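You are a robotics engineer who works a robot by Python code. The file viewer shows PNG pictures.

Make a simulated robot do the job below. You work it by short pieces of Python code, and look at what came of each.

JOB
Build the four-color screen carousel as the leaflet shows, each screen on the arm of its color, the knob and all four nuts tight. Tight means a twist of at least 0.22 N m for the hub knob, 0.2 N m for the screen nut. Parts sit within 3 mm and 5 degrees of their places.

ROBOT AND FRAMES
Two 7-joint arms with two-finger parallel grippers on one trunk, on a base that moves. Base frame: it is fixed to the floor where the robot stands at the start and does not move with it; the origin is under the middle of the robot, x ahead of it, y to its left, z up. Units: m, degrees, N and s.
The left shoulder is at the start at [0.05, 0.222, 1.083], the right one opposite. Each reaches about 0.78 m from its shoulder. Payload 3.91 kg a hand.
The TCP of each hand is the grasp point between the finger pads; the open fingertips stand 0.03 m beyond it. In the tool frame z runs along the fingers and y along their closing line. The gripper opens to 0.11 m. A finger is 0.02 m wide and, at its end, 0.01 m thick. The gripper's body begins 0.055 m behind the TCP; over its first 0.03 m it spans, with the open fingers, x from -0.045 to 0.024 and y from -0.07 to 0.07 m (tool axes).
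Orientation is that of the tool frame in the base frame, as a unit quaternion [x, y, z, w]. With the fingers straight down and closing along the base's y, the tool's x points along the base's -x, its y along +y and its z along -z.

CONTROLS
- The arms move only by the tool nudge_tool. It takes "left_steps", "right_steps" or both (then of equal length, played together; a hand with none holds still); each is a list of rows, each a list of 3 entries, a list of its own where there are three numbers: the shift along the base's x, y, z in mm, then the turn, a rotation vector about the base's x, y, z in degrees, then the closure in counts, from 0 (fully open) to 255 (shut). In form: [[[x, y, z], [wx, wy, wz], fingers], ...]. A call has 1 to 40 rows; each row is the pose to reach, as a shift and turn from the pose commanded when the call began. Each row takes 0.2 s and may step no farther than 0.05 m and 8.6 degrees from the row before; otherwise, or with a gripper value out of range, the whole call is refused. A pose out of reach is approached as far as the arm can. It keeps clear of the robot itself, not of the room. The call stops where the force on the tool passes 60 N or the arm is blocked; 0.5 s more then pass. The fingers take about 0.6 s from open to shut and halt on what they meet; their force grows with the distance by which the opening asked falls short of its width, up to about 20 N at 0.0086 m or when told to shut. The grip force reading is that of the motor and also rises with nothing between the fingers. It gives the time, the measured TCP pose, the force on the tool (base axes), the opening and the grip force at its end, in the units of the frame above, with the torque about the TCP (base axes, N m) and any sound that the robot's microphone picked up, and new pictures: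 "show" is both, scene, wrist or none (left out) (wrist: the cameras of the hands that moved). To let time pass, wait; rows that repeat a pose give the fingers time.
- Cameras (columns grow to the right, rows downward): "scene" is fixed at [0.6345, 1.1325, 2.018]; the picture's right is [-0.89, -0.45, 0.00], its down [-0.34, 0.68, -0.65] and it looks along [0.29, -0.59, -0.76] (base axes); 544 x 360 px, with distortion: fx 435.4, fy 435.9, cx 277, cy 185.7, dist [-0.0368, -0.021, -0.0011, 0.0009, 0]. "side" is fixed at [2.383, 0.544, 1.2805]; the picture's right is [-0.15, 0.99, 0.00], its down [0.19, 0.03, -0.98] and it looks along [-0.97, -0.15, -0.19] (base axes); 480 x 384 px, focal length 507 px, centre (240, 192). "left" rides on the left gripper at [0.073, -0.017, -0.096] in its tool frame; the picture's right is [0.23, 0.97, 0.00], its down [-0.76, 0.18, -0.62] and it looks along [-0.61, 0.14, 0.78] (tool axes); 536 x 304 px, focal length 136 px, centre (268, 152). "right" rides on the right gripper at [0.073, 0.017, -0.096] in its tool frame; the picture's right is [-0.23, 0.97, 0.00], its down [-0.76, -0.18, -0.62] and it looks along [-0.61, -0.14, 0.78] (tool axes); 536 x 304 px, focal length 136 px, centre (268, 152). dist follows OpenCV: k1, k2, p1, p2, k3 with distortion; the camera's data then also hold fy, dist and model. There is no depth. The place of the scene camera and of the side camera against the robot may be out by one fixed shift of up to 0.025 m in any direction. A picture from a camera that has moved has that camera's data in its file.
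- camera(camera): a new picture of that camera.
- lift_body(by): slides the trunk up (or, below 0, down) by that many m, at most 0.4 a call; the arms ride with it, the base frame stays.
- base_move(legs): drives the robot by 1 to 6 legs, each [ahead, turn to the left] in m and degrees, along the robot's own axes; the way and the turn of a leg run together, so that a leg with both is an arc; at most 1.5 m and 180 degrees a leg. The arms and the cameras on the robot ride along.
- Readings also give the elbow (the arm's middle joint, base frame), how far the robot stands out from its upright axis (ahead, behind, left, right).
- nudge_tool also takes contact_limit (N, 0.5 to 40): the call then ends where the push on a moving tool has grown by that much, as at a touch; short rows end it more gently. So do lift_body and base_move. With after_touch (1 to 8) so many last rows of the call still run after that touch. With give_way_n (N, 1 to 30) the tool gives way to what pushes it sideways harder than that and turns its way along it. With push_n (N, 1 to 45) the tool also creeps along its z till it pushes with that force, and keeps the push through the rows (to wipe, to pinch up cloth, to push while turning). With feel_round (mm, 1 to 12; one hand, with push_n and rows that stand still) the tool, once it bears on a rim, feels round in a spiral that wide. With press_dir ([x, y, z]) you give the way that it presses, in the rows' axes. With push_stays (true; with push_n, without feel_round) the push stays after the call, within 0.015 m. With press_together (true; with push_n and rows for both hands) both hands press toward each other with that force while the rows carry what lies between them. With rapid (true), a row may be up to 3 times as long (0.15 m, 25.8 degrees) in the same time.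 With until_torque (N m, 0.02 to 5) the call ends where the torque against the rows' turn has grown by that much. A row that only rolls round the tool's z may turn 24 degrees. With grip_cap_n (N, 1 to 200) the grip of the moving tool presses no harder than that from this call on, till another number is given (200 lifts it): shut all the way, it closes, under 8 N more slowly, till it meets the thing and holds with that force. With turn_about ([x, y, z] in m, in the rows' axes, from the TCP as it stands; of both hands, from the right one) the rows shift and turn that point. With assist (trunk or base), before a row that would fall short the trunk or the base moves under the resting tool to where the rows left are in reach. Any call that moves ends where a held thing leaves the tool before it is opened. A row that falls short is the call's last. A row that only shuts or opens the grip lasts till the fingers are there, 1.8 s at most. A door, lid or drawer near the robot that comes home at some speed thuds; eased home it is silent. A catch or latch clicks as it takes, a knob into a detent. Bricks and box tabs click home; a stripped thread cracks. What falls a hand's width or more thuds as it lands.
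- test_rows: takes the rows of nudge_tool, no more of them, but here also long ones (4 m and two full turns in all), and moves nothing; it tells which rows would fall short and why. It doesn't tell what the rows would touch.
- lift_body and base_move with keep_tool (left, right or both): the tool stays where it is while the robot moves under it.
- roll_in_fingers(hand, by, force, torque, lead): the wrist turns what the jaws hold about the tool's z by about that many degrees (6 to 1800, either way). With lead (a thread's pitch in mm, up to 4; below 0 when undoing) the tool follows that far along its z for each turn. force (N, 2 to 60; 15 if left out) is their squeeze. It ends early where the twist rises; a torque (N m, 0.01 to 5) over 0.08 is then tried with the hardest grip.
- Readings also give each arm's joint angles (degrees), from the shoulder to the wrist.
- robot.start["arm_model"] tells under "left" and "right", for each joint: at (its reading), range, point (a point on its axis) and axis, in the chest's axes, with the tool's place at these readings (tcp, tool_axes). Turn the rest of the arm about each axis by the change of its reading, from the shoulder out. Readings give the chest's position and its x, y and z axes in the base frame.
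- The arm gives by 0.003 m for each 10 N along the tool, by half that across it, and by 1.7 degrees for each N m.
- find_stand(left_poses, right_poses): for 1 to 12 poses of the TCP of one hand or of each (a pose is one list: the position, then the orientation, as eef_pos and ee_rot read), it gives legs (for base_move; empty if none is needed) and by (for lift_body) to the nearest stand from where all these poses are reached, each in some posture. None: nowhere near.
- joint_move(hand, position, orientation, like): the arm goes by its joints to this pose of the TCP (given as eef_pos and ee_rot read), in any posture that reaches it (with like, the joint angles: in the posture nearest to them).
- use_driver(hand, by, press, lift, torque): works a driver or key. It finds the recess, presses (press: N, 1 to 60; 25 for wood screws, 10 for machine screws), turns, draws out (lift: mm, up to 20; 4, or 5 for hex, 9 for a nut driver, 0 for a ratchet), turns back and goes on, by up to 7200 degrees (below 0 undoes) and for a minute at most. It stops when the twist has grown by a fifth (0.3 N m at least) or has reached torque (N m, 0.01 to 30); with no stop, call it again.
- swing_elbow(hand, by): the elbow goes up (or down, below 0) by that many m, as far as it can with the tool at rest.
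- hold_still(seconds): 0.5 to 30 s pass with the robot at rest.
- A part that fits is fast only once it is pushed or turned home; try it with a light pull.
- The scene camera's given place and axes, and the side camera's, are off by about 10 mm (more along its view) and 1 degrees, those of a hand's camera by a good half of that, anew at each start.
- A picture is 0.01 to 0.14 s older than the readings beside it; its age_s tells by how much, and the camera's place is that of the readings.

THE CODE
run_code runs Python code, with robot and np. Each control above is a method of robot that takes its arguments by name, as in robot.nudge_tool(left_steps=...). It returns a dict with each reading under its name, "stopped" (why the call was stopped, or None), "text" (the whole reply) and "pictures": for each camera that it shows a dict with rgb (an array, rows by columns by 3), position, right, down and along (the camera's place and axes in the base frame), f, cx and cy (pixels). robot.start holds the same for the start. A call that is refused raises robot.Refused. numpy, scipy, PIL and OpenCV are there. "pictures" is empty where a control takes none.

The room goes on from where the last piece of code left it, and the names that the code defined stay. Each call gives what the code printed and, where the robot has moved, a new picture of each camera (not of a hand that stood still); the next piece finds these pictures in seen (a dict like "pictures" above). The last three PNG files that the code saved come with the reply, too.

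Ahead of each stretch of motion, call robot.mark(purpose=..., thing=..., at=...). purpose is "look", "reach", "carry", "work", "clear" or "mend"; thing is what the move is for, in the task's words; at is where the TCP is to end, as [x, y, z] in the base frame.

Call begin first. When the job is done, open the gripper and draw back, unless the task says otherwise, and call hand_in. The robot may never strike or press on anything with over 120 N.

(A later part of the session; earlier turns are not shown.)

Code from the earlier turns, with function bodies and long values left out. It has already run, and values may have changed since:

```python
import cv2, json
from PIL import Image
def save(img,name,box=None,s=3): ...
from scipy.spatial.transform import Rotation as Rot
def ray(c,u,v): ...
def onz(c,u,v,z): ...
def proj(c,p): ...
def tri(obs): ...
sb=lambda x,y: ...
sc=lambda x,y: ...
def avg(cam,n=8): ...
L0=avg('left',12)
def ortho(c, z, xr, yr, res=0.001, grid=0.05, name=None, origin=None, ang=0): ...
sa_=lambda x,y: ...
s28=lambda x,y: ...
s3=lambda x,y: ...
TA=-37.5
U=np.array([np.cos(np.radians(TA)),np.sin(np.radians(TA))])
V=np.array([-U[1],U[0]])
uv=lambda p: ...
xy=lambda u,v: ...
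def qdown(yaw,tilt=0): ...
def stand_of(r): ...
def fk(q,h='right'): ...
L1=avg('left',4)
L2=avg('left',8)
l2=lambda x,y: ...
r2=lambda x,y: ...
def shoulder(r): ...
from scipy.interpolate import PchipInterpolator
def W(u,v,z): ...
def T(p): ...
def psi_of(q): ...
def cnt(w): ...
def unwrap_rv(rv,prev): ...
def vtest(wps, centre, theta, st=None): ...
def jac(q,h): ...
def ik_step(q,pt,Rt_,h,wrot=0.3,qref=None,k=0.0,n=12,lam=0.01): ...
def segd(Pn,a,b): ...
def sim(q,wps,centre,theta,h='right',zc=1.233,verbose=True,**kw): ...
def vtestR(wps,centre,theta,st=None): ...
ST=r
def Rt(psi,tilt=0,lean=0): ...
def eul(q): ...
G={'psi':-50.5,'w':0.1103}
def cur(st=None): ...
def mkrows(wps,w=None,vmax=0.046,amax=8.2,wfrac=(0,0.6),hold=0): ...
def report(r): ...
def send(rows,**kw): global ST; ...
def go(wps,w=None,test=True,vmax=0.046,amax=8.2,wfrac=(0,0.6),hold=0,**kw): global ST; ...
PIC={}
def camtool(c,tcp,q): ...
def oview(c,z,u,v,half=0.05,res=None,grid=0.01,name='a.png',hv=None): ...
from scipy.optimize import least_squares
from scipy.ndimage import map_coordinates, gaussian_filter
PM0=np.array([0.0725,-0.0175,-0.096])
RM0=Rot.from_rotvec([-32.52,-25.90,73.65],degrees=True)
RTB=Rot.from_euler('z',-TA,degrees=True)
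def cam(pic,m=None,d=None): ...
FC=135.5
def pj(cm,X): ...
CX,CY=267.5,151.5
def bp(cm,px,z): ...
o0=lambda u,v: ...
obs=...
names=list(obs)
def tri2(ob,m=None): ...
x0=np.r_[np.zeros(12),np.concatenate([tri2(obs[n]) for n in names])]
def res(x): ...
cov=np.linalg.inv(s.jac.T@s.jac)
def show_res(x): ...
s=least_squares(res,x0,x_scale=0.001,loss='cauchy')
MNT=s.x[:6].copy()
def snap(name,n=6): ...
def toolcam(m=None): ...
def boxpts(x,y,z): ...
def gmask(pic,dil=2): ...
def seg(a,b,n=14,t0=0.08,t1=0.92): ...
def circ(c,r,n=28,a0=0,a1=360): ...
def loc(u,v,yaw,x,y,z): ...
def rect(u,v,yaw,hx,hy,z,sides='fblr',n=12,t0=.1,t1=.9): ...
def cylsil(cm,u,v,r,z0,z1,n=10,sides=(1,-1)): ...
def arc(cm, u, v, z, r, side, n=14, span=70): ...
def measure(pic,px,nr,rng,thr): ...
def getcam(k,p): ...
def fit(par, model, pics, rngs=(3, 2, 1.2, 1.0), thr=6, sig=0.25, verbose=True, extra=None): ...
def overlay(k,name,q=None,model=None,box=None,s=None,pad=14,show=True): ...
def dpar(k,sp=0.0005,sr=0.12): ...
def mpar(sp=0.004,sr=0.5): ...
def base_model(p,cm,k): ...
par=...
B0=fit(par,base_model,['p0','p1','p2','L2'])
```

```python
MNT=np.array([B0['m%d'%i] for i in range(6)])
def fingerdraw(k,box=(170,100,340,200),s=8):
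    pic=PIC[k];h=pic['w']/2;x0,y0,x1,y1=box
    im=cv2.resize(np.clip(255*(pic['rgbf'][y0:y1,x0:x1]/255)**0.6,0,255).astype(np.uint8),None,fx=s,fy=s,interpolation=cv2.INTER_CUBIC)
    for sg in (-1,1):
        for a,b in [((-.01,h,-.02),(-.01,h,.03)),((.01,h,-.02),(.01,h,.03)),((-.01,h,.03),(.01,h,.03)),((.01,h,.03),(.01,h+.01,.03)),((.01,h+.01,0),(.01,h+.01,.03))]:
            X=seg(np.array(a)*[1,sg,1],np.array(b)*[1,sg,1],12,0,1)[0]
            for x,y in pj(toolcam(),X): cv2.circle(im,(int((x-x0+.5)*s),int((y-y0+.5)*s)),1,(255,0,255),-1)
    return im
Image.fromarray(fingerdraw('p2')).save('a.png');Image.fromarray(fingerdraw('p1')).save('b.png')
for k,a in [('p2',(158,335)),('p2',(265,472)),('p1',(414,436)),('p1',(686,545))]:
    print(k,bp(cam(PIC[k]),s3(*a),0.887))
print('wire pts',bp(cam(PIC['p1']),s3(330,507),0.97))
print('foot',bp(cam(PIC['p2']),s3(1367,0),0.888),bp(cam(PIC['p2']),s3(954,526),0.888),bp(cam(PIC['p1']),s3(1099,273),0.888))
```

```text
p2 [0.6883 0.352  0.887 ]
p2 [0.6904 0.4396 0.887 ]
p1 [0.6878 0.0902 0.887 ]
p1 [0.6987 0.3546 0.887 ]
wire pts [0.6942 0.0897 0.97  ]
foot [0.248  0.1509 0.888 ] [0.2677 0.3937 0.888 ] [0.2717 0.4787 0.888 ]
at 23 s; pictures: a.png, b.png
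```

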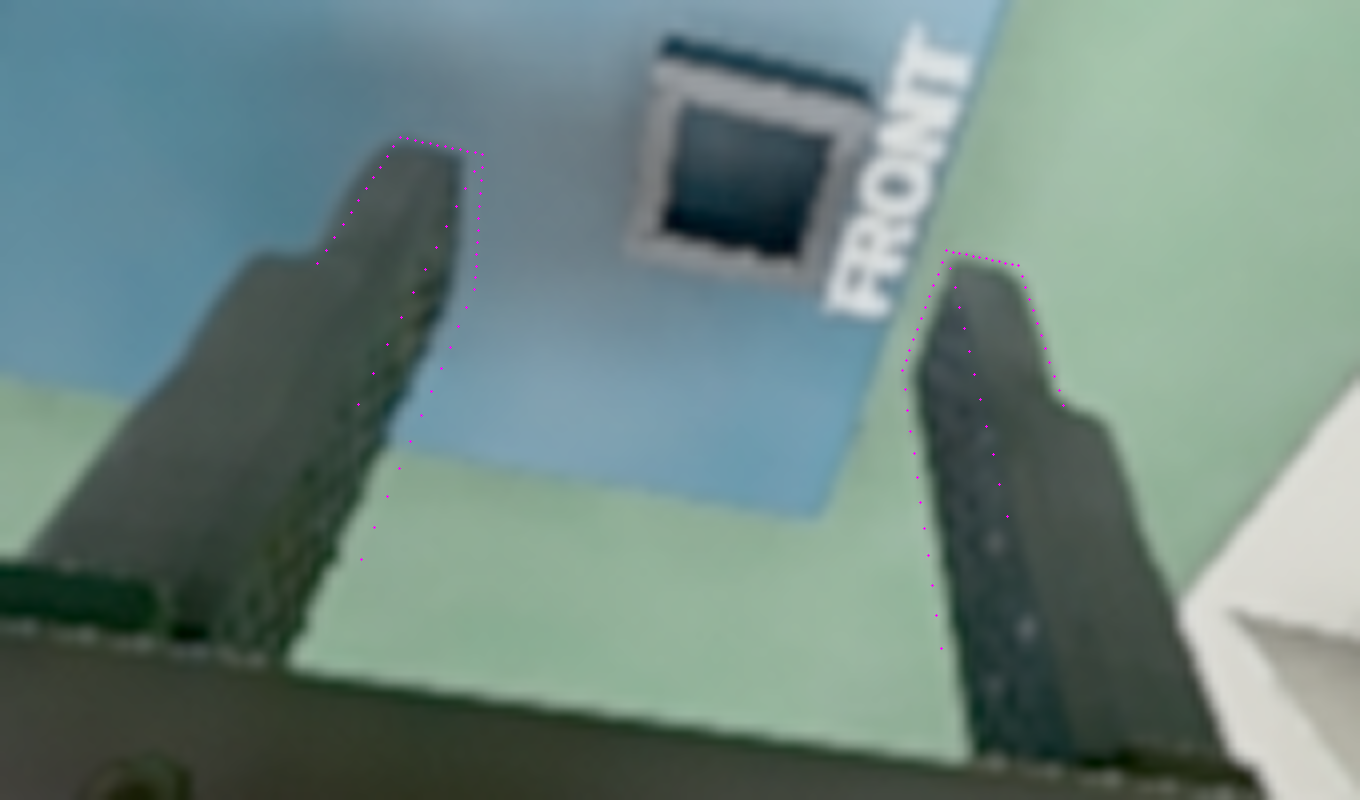

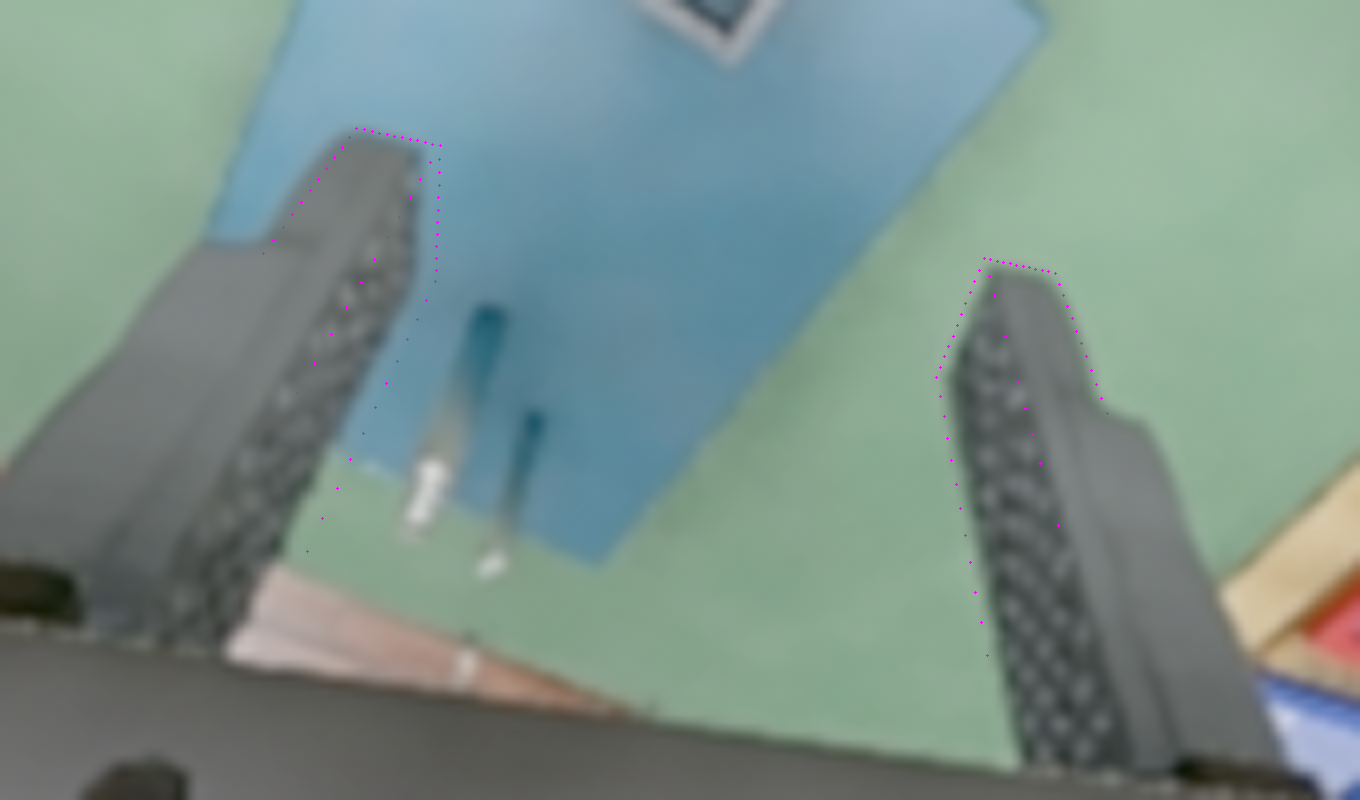

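```python
def t2w(k,p,X):
    pic=PIC[k];R=RTB*Rot.from_quat(pic['q']);o=T(pic['tcp'])
    if k+'d0' in p: d=np.array([p[k+'d%d'%i] for i in range(6)]);o=o+d[:3];R=Rot.from_rotvec(d[3:])*R
    return o+R.apply(X)
def finger_edges(p,k):
    h=PIC[k]['w']/2+p['fo'];fw=p['fw'];fz=p['fz'];E=[]
    for sg in (-1,1):
        for a,b,n in [((-fw,h,-.025),(-fw,h,fz-.003),14),((-fw+.002,h,fz),(fw-.002,h,fz),6),((fw,h+.003,fz),(fw,h+.006,fz),3),((fw,h+p['ft'],.008),(fw,h+p['ft'],fz-.005),5)]:
            X,X2=seg(np.array(a)*[1,sg,1],np.array(b)*[1,sg,1],n,0,1);E.append((t2w(k,p,X),t2w(k,p,X2)))
    return E
for k in ('p0','p1','p2','L2'):
    f=dict(PIC[k]);f['sm']=gaussian_filter(f['rgbf'],(0.5,0.5,0));f['mask']=np.zeros((304,536),bool);PIC['F'+k]=f
def m2(p,cm,k): return finger_edges(p,k) if k[0]=='F' else base_model(p,cm,k)
par2={k:(B0[k],v[1]) for k,v in par.items() if 'd' not in k};par2.update({k:v for k,v in par.items() if 'd' in k})
par2.update(fo=(.0018,.001),fw=(.01,.0003),fz=(.03,.0005),ft=(.01,.001))
B1=fit(par2,m2,['p0','p1','p2','L2','Fp0','Fp1','Fp2','FL2'])
overlay('Fp2','a.png');overlay('Fp0','b.png')
```

```text
u=0.5288(0.0007)  v=0.2947(0.0005)  a=-1.3849(0.0989)  z=0.8931(0.0010)  cx=-0.0424(0.0002)  hx=0.1237(0.0004)  hy=0.0827(0.0003)  sx=-0.1337(0.0005)  so=0.0175(0.0001)  si=0.0123(0.0001)  sh=0.0118(0.0003)  pr=0.0059(0.0000)  px=0.0297(0.0006)  py=0.0299(0.0004)  qr=0.0036(0.0002)  m0=0.0017(0.0002)  m1=0.0109(0.0002)  m2=0.0036(0.0005)  m3=-0.0021(0.0009)  m4=-0.0002(0.0014)  m5=-0.0010(0.0010)  fo=0.0012(0.0001)  fw=0.0096(0.0001)  fz=0.0300(0.0005)  ft=0.0090(0.0001)
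   p0 n 61 / 72 med|e| 0.10 [np.float64(-0.05), np.float64(-0.22), np.float64(-0.22), np.float64(-0.17), np.float64(0.07), np.float64(-0.01)]
   p1 n 156 / 183 med|e| 0.11 [np.float64(-0.58), np.float64(0.12), np.float64(0.07), np.float64(-0.15), np.float64(0.08), np.float64(-0.08)]
   p2 n 162 / 197 med|e| 0.13 [np.float64(0.66), np.float64(0.04), np.float64(0.22), np.float64(0.05), np.float64(0.01), np.float64(0.03)]
   L2 n 17 / 48 med|e| 0.09 [np.float64(-0.41), np.float64(0.78), np.float64(-0.85), np.float64(0.11), np.float64(0.09), np.float64(0.03)]
   Fp0 n 55 / 56 med|e| 0.12 
   Fp1 n 56 / 56 med|e| 0.12 
   Fp2 n 56 / 56 med|e| 0.14 
   FL2 n 54 / 56 med|e| 0.15
at 23 s; pictures: a.png, b.png
```

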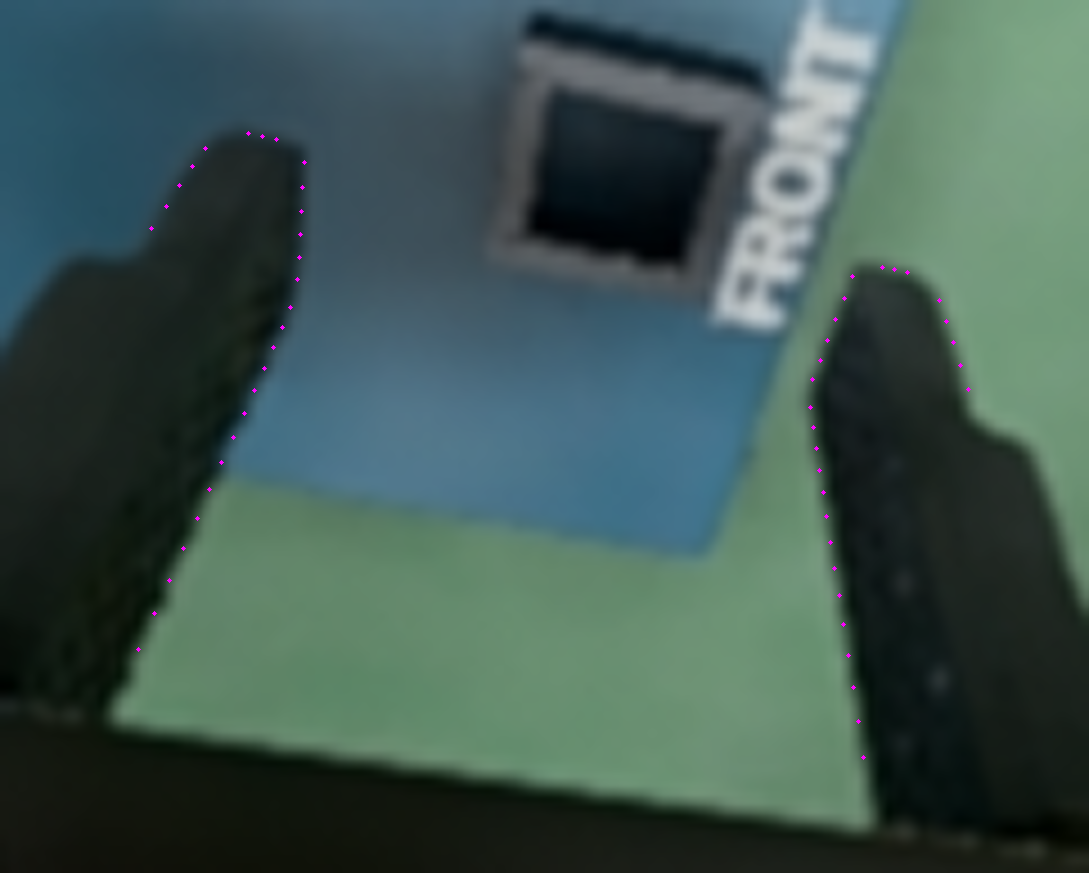

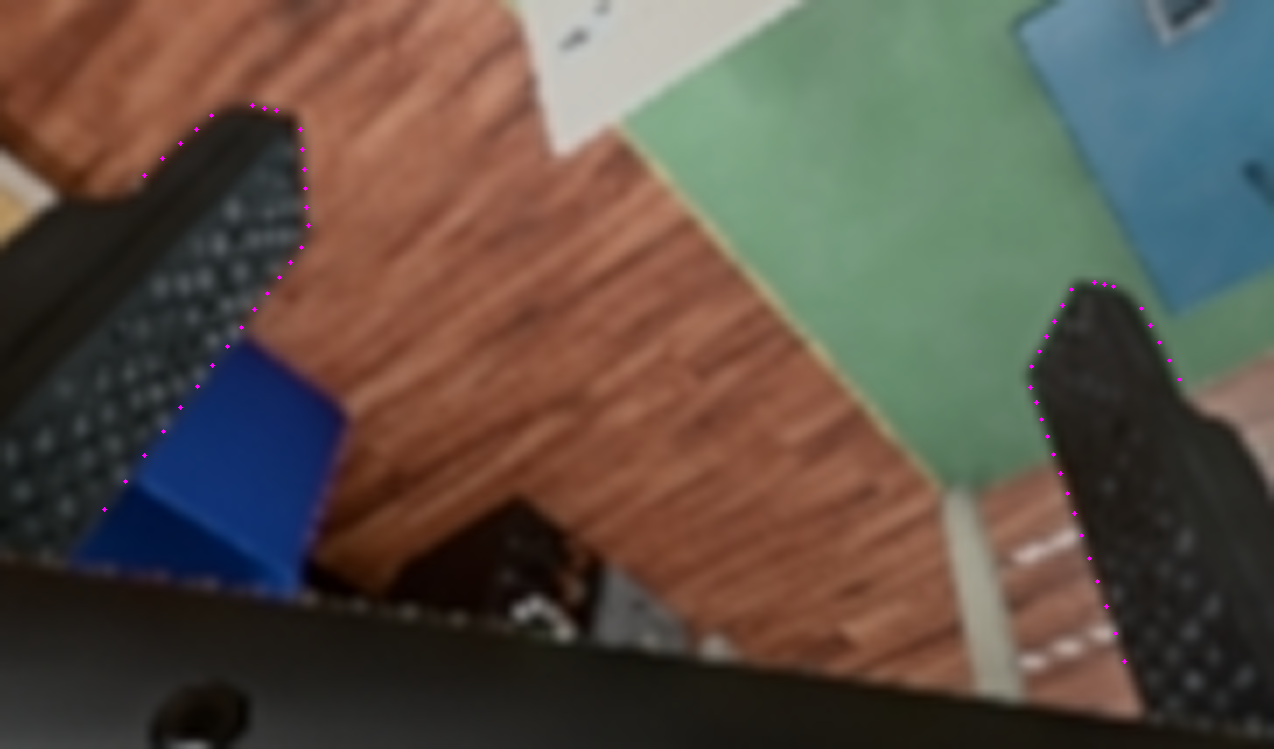

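```python
MNT=np.array([B1['m%d'%i] for i in range(6)])
G['cmd']=cur()
def mkrows(wps,b,w=None,vmax=0.046,amax=8.2,wfrac=(0,0.6),hold=0,ramp=2.5):
    K=[b]+[np.r_[p,np.zeros(6-len(p))] for p in wps];K=np.array(K,float)
    def cost(d): return np.maximum(np.linalg.norm(d[:,:3],axis=1)/vmax,np.linalg.norm(d[:,3:],axis=1)/amax)
    s=np.r_[0,np.cumsum(np.maximum(cost(np.diff(K,axis=0)),1e-3))]
    f=PchipInterpolator(s,K);ss=np.linspace(0,s[-1],600);X=f(ss);L=np.r_[0,np.cumsum(cost(np.diff(X,axis=0)))+1e-9*np.arange(1,600)]
    n=1
    while True:
        sp=np.minimum(1,np.minimum(np.arange(1,n+1)/min(ramp,2),np.arange(n,0,-1)/ramp))
        if sp.sum()>=L[-1]: break
        n+=1
    l=np.cumsum(sp)/sp.sum()*L[-1];Y=f(np.interp(l,L,ss));Y[-1]=K[-1]
    p0=W(*b[:3]);R0_=Rt(*b[3:]);rows=[];prev=np.zeros(3)
    w0=G['w'];w1=w0 if w is None else w
    for i,y in enumerate(Y):
        rv=unwrap_rv((Rt(*y[3:])*R0_.inv()).as_rotvec(degrees=True),prev);prev=rv
        a=float(np.clip(((i+1)/n-wfrac[0])/max(1e-6,wfrac[1]-wfrac[0]),0,1))
        rows.append([[float(x) for x in (W(*y[:3])-p0)*1000],[float(x) for x in rv],cnt(w0+(w1-w0)*a)])
    rows+=[rows[-1]]*hold
    return rows,Y
LOG=[]
def go(wps,w=None,test=True,vmax=0.046,amax=8.2,wfrac=(0,0.6),hold=0,meas=False,close=None,ramp=3,**kw):
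    global ST
    b=cur() if meas else G['cmd'].copy()
    rows,Y=mkrows(wps,b,w,vmax,amax,wfrac,hold,ramp)
    if test:
        t=robot.test_rows(left_steps=rows)['text']
        if 'every row is in reach' not in t: print('NOT MOVED:',t);return None
    if close is not None: rows=rows+[rows[-1],[rows[-1][0],rows[-1][1],cnt(close)]]
    r=robot.nudge_tool(left_steps=rows,**kw);ST=r
    if w is not None: G['w']=w
    if close is not None and not r['stopped']: G['w']=close
    e=eul(r['left_ee_rot'])[0];k=np.argmin(np.linalg.norm(Y[:,:3]-T(r['left_eef_pos']),axis=1)+1e-3*np.abs((Y[:,3]-e+180)%360-180));G['psi']=Y[k,3]
    G['cmd']=cur() if r['stopped'] else G['cmd']+(Y[-1]-b)
    report(r);print('   err mm',((cur()-Y[-1])[:3]*1000).round(1),'rows',len(rows));LOG.append((Y[-1],cur(),r['left_joint angles']));return r
def report(r):
    c=cur(r);e=T(r['left_elbow']);f=np.array(r['left_force']);tq=np.array(r['left_ft_torque'])
    rot=lambda a:np.array([a[:2]@U,a[:2]@V,a[2]])
    print('t',r['clock'],'pose',c[:3].round(4),c[3:].round(2),'F',rot(f).round(1),'M',rot(tq).round(3),'open',r['left_opening'],'grip',r['left_grip_force'])
    print('   q',r['left_joint angles'],'elbow',e.round(3),'chest z',r['chest position'][2])
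    known=('clock','left_','right_','trunk travel','robot x','stands out','chest ','stops so far','left joints allow')
    for ln in r['text'].split('\n'):
        if not ln.startswith(known) or ('mean' in ln and ln.startswith('left')): print('   >',ln)
sk=loc(B1['u'],B1['v'],B1['a'],B1['sx'],0,0);print(sk)
robot.mark(purpose="reach",thing="base of the carousel",at=list(W(sk[0],sk[1],0.9265)))
r=go([(sk[0],sk[1],0.95,88.6),(sk[0],sk[1],0.9265,88.6)],vmax=0.02,close=0.0)
c=snap('p3');save(c['rgb'],'a.png',(150,60,400,220),5)
```

```text
[0.3951 0.2979 0.    ]
t 24.8 pose [0.3955 0.2972 0.9269] [88.58  0.21 -0.1 ] F [ 2.7  0.6 -0.3] M [-0.006  0.008 -0.01 ] open 0.0351 grip 20.2
   q [95.5, 54.4, -123.2, 71.5, -77.0, 64.2, -27.9] elbow [0.26  0.519 1.239] chest z 1.2323
   > left_mean force: [1.37, -1.16, 0.3]
   err mm [ 0.5 -0.7  0.4] rows 6
at 25 s; pictures: scene, left, side, a.png
```

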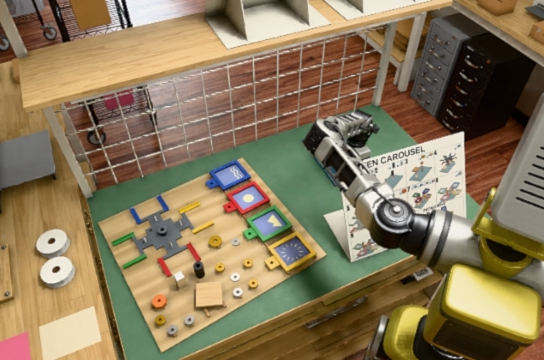

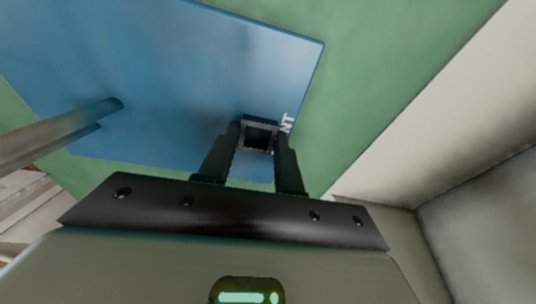

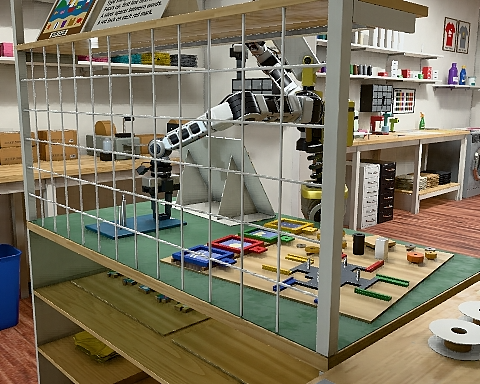

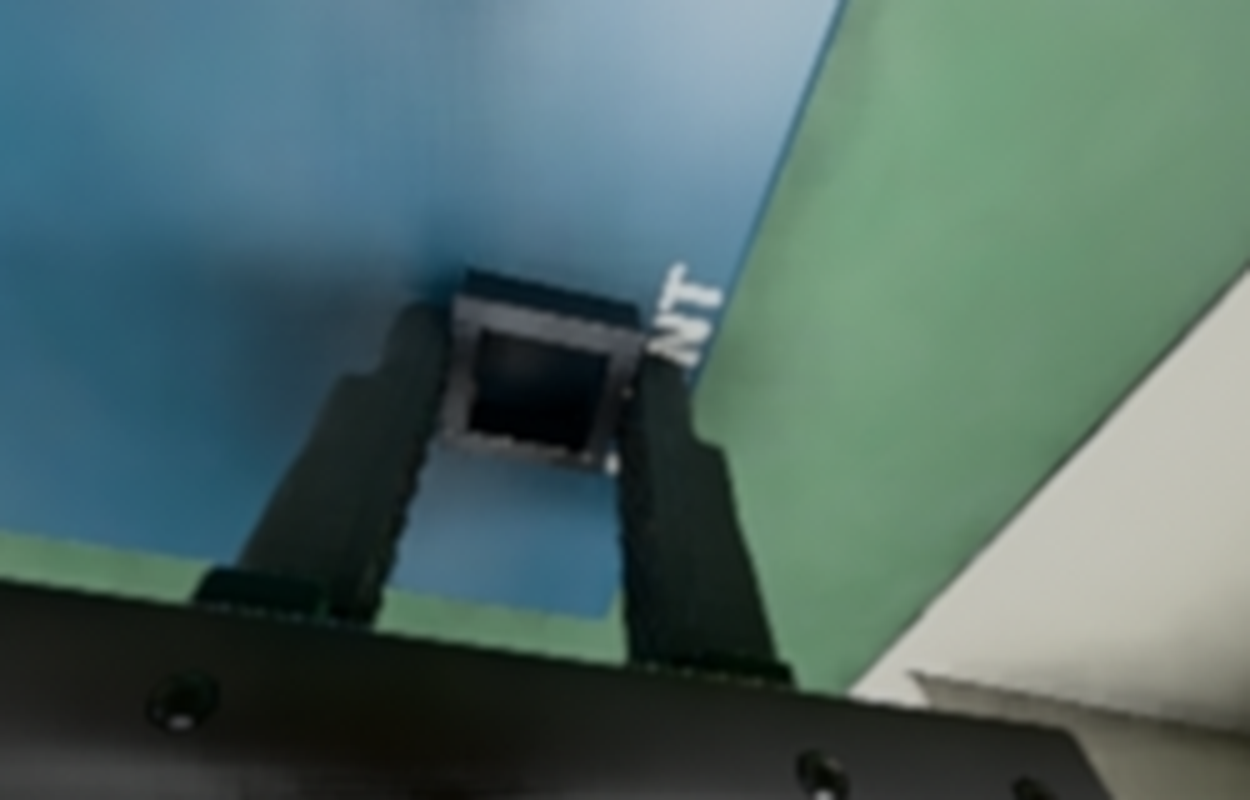

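```python
tg=(sk[0]-0.0425,sk[1]+0.016,0.9265,88.6)
robot.mark(purpose="carry",thing="base of the carousel",at=list(W(*tg[:3])))
r=go([tg],vmax=0.006,contact_limit=20)
c=snap('p4');save(c['rgb'],'a.png',None,2.5)
```

```text
t 26.3 pose [0.391  0.2996 0.9265] [88.32 -0.14 -0.57] F [ 0.  -0.4 -0.9] M [ 0.049 -0.063  0.   ] open 0.0351 grip 20.2
   q [95.9, 55.6, -123.2, 73.7, -78.3, 63.6, -26.8] elbow [0.26  0.526 1.238] chest z 1.2323
   > stopped in row 5 (left hand): the force on the tool changed by as much as was asked; the commanded pose now lies on the row's line, as far along as the tool got
   err mm [ 38.4 -14.3   0. ] rows 10
at 26 s; pictures: scene, left, side, a.png
```

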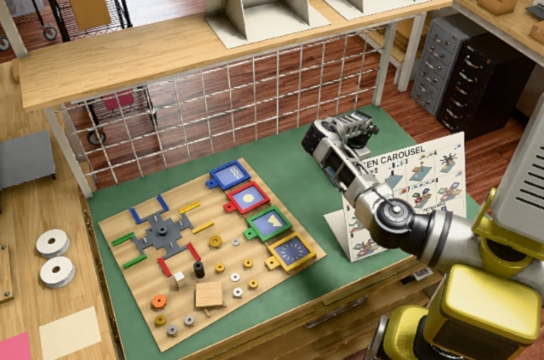

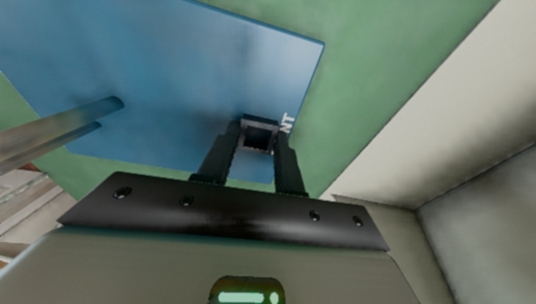

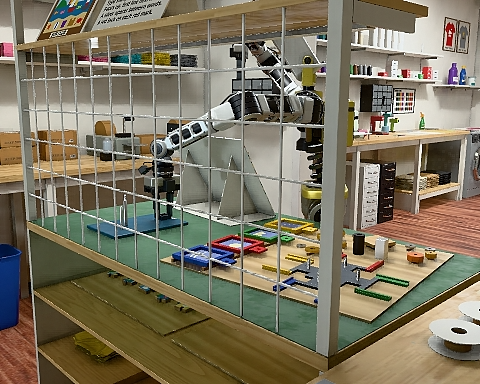

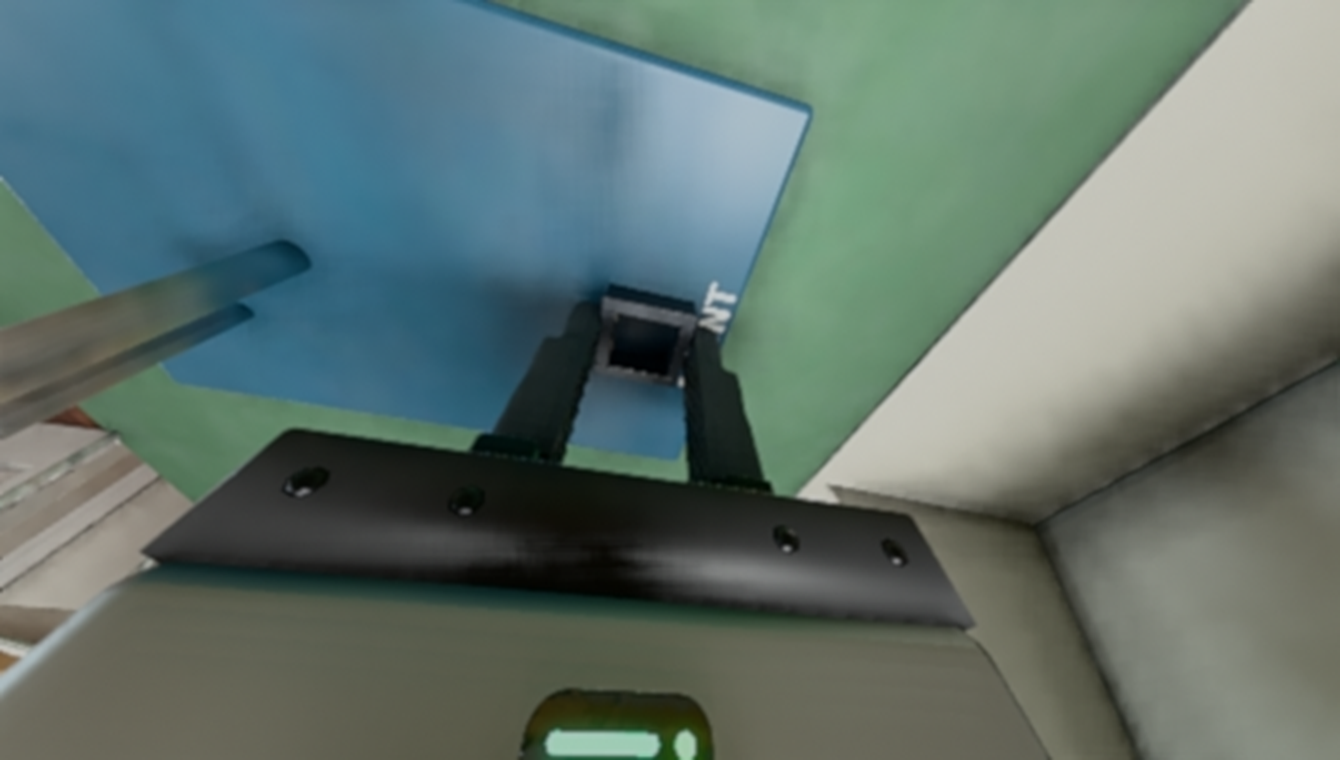

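```python
r=go([tg],vmax=0.006,contact_limit=38)
c=snap('p4');save(c['rgb'],'a.png',None,2.5)
```

```text
t 28.7 pose [0.3629 0.3114 0.9287] [88.17 -0.39 -0.83] F [18.7 -4.   1.7] M [-0.051 -0.607 -0.48 ] open 0.0351 grip 20.1
   q [98.5, 60.3, -124.2, 84.7, -83.4, 63.0, -19.8] elbow [0.257 0.552 1.243] chest z 1.2319
   err mm [10.4 -2.5  2.2] rows 9
at 29 s; pictures: scene, left, side, a.png
```

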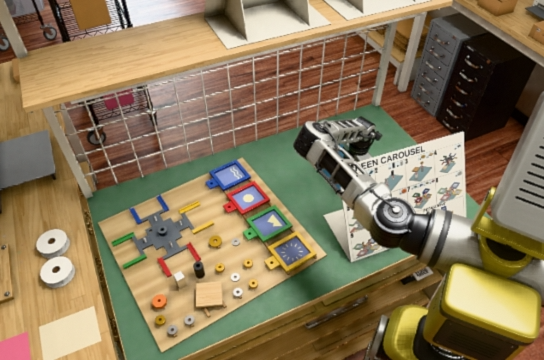

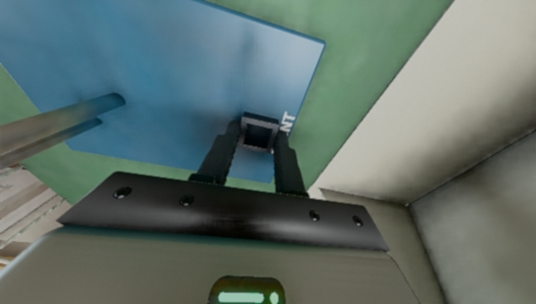

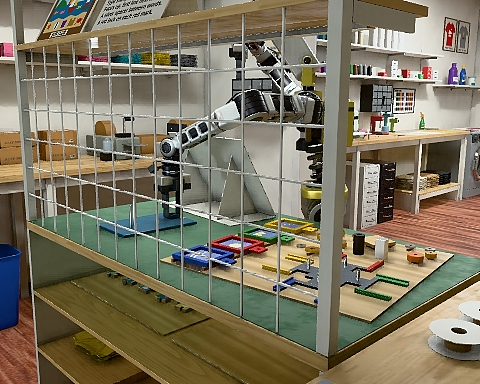

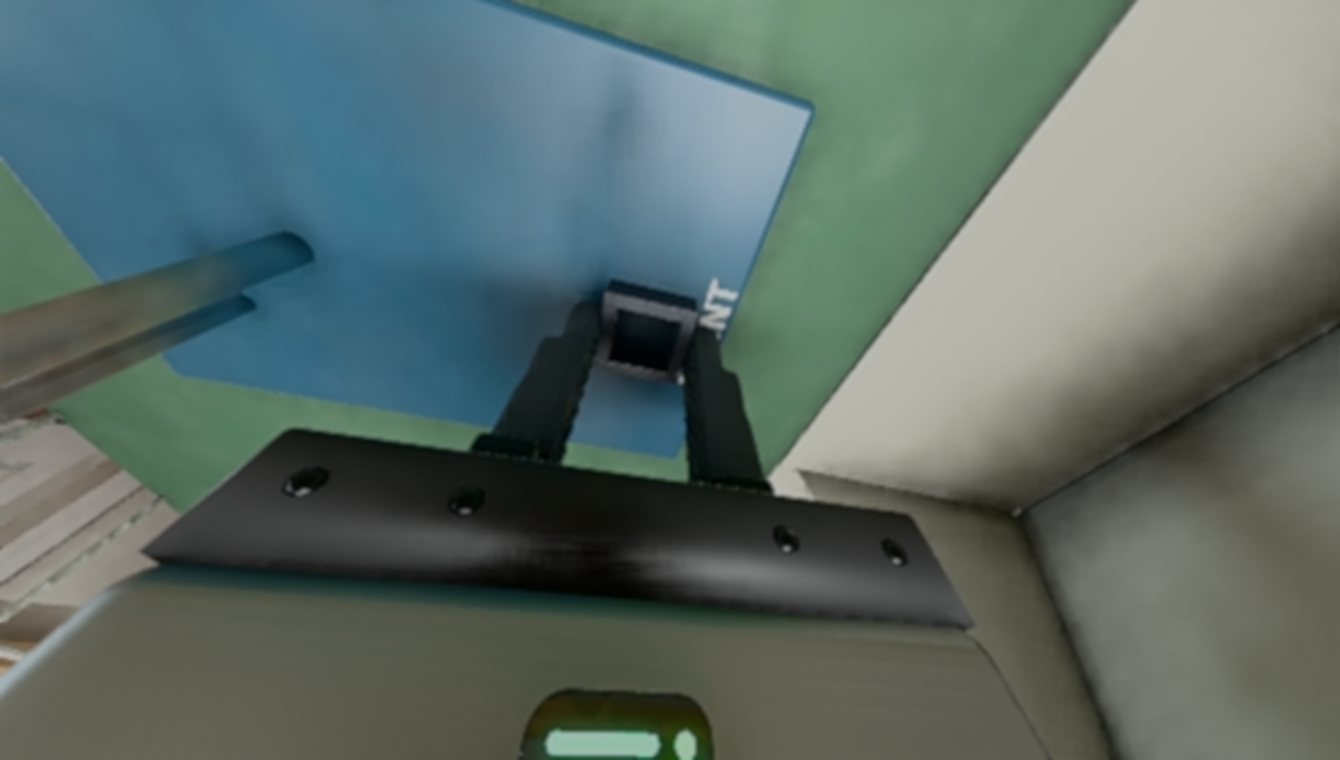

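```python
BD={k:B1[k] for k in ('cx','hx','hy','sx','so','si','sh','pr','px','py','qr')}
def base_model2(p,cm,k):
    u,v,a,z=p['u'],p['v'],p['a'],p['z']
    c=loc(u,v,a,p['cx'],0,z);rel=loc(0,0,-a,cm[0][0]-c[0],cm[0][1]-c[1],0)
    sides=''.join(s_ for s_,ok in zip('fblr',(rel[0]>-p['hx']-.0,rel[0]<p['hx'],rel[1]<p['hy'],rel[1]>-p['hy'])) if ok) if 'sides' not in PIC[k] else PIC[k]['sides']
    PIC[k]['sides']=sides
    E=rect(c[0],c[1],a,p['hx'],p['hy'],z,sides,24,.03,.97)
    c=loc(u,v,a,p['sx'],0,z);E+=rect(c[0],c[1],a,p['so'],p['so'],z+p['sh'],n=8,t0=.2,t1=.8)+rect(c[0],c[1],a,p['si'],p['si'],z+p['sh'],n=6,t0=.25,t1=.75)
    E+=cylsil(cm,u,v,p['pr'],z+.004,z+.07,14)+[arc(cm,u,v,z,p['pr'],-1,7)]
    c=loc(u,v,a,p['px'],p['py'],z);E+=cylsil(cm,c[0],c[1],p['qr'],z+.004,z+.065,10)
    return E
fixd=lambda d:{k:(v,0) for k,v in d.items()}
b=fit(dict(u=(B1['u'],.004),v=(B1['v'],.004),a=(-1.4,2),z=(.893,.003),**fixd(BD)),base_model2,['p3'])
b=fit(dict(u=(0.497,.004),v=(0.305,.004),a=(-3,2),z=(.893,.003),**fixd(BD)),base_model2,['p4'],rngs=(4,3,2,1.2,1))
print('shift',b['u']-B1['u'],b['v']-B1['v'])
c0=G['cmd'].copy();m0=cur();d=np.array([-0.0105,0.002,0,0,0,0])
rel=m0+d;rel[2]=0.9275;rel[3:]=[87.8,0,0]
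r=go([c0+d,c0+d+[-0.0001,0,0,0,0,0],rel],vmax=0.005)
c=snap('p5')
b=fit(dict(u=(b['u']+cur()[0]-m0[0],.004),v=(b['v']+cur()[1]-m0[1],.004),a=(b['a'],2),z=(.893,.003),**fixd(BD)),base_model2,['p5'],rngs=(4,3,2,1.2,1));overlay('p5','a.png')
print('shift',b['u']-B1['u'],b['v']-B1['v'])
```

```text
u=0.5289(0.0001)  v=0.2943(0.0000)  a=-1.5007(0.0220)  z=0.8935(0.0001)
   p3 n 128 / 207 med|e| 0.17 
u=0.4965(0.0000)  v=0.3042(0.0000)  a=-2.6893(0.0215)  z=0.8936(0.0001)
   p4 n 131 / 207 med|e| 0.16 
shift -0.03224388696064384 0.009496901176713257
t 30.2 pose [0.355  0.3127 0.9288] [87.66  0.06 -0.15] F [ 4.9 -0.9  1.1] M [-0.021 -0.318 -0.26 ] open 0.0351 grip 19.6
   q [95.4, 61.1, -120.1, 85.3, -85.1, 65.0, -19.5] elbow [0.26  0.557 1.241] chest z 1.2335
   err mm [ 2.5 -0.7  1.3] rows 6
u=0.4882(0.0000)  v=0.3050(0.0000)  a=-2.7790(0.0210)  z=0.8934(0.0001)
   p5 n 132 / 207 med|e| 0.19 
shift -0.04054504289286143 0.010355521508335741
at 30 s; pictures: scene, left, side, a.png
```

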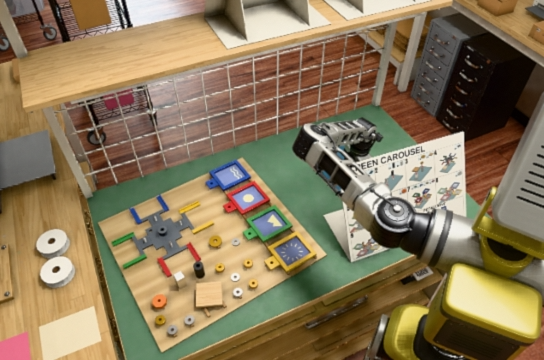

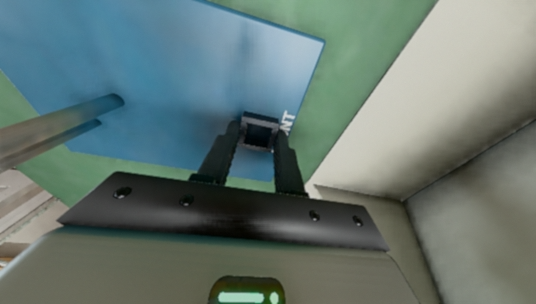

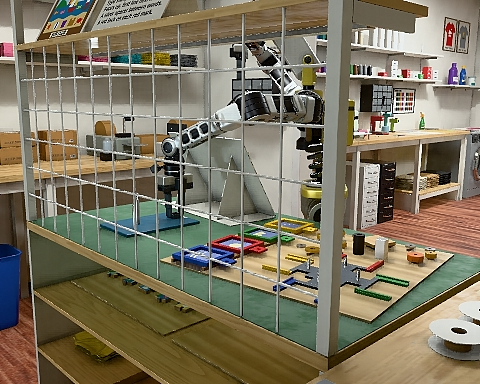

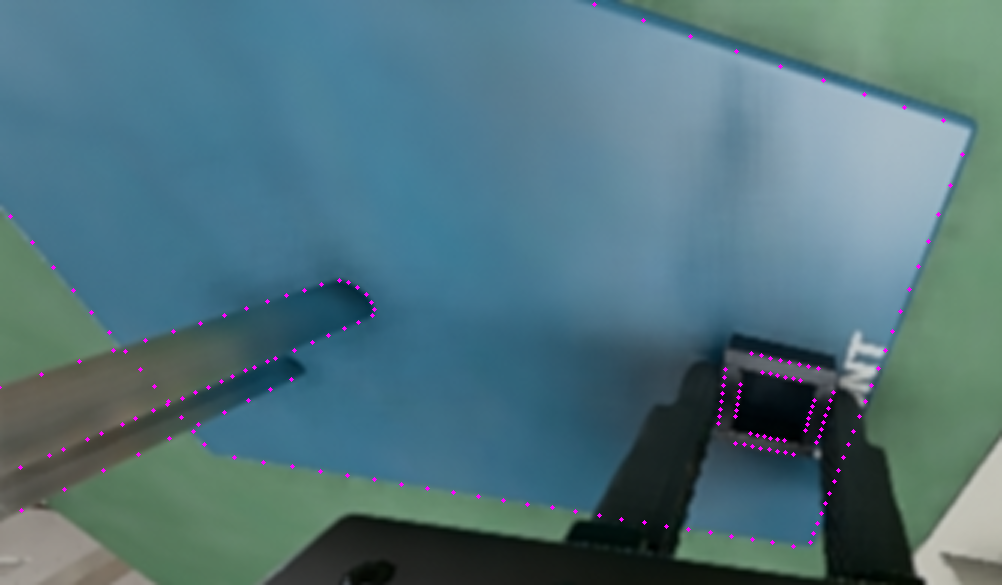

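```python
BS=dict(u=b['u'],v=b['v'],a=b['a'],z=0.8934)
def simcur(wps,**kw):
    x,y,h=ST['robot x, y, heading'];cp=T(ST['chest position'])
    return sim(np.array(ST['left_joint angles']),[tuple(np.round(np.r_[w_,np.zeros(5)][:5],3).tolist()) for w_ in wps],tuple(cp[:2]),h-TA,'left',cp[2],**kw)
def fingers(w,n=2,**kw):
    global ST
    ST=robot.nudge_tool(left_steps=[[[0,0,0],[0,0,0],cnt(w)]]*1,**kw);G['w']=w;report(ST)
c0=G['cmd']
wp=[(c0[0],c0[1],0.96,88),(0.36,0.40,1.02,105),(0.35,0.66,1.03,145),(0.26,0.87,1.012,177),(0.231,0.914,0.995,180)]
simcur(wp)
robot.mark(purpose="clear",thing="base of the carousel",at=list(W(c0[0],c0[1],0.96)))
fingers(0.05)
robot.mark(purpose="reach",thing="black sleeve",at=list(W(0.231,0.914,0.995)))
r=go(wp,w=0.046)
c=snap('s0');save(c['rgb'],'a.png',None,3)
def oview(k,z,u,v,half=0.05,hv=None,grid=0.01,name='a.png',px=900,gam=1):
    pic=PIC[k];cm=cam(pic);hv=hv or half;res=2*max(half,hv)/px
    us=np.arange(u+half,u-half,-res);vs=np.arange(v+hv,v-hv,-res);A,B=np.meshgrid(us,vs,indexing='ij');X=np.stack([A.ravel(),B.ravel(),np.full(A.size,z)],1)
    m=pj(cm,X).reshape(*A.shape,2).astype(np.float32);im=cv2.remap(np.clip(255*(pic['rgbf']/255)**gam,0,255).astype(np.uint8),m[...,0],m[...,1],cv2.INTER_CUBIC);im[(((X-cm[0])@cm[1])[:,2]<=0).reshape(A.shape)]=0
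    if grid:
        ov=im.copy()
        for x in np.arange(np.ceil((u-half)/grid)*grid,u+half,grid): r_=int(round((u+half-x)/res));cv2.line(ov,(0,r_),(im.shape[1],r_),(255,255,255),1)
        for y in np.arange(np.ceil((v-hv)/grid)*grid,v+hv,grid): r_=int(round((v+hv-y)/res));cv2.line(ov,(r_,0),(r_,im.shape[0]),(255,255,255),1)
        im=cv2.addWeighted(ov,.25,im,.75,0)
        for x in np.arange(np.ceil((u-half)/grid)*grid,u+half,grid): cv2.putText(im,'%.2f'%x,(0,int(round((u+half-x)/res))),0,.4,(255,255,0),1)
        for y in np.arange(np.ceil((v-hv)/grid)*grid,v+hv,grid): cv2.putText(im,'%.2f'%y,(int(round((v+hv-y)/res)),12),0,.4,(255,255,0),1)
    if name: Image.fromarray(im).save(name)
    return im
oview('s0',0.9,0.22,0.88,0.16,0.24,0.02,'b.png',1400)
```

```text
(0.352, 0.313, 0.96, 88.0, 0.0) [ 100.   63. -119.   88.  -85.   70.  -18.] err 0.000 0.0 elbow [0.256 0.567 1.249] clear 0.088
(0.36, 0.4, 1.02, 105.0, 0.0) [ 111.   81. -118.   98.  -88.   82.   -9.] err 0.000 0.0 elbow [0.227 0.654 1.248] clear 0.091
(0.35, 0.66, 1.03, 145.0, 0.0) [ 114.  121. -103.   98. -101.  100.   -6.] err 0.000 0.0 elbow [0.091 0.779 1.174] clear 0.113
(0.26, 0.87, 1.012, 177.0, 0.0) [ 110.  142.  -90.   84. -107.  100.  -12.] err 0.000 0.0 elbow [-0.018  0.805  1.159] clear 0.242
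(0.231, 0.914, 0.995, 180.0, 0.0) [ 109.  145.  -90.   78. -108.   97.  -18.] err 0.000 0.0 elbow [-0.035  0.805  1.156] clear 0.283
t 31.1 pose [0.3552 0.3126 0.9289] [87.66  0.06 -0.15] F [-0.7 -0.2 -0.1] M [0.002 0.014 0.01 ] open 0.0502 grip 0.0
   q [95.3, 61.1, -120.1, 85.3, -85.1, 65.0, -19.5] elbow [0.257 0.557 1.24 ] chest z 1.2335
   > left_mean force: [-0.5, 0.08, -0.09]
t 35.0 pose [0.2307 0.9134 0.9946] [180.3    0.14   1.01] F [ 0.5  0.3 -0.2] M [ 0.012 -0.016  0.02 ] open 0.0455 grip 0.1
   q [102.6, 144.5, -93.2, 76.6, -100.1, 92.2, -17.2] elbow [-0.033  0.813  1.179] chest z 1.231
   err mm [-0.3 -0.6 -0.4] rows 17
at 35 s; pictures: scene, left, side, a.png, b.png
```

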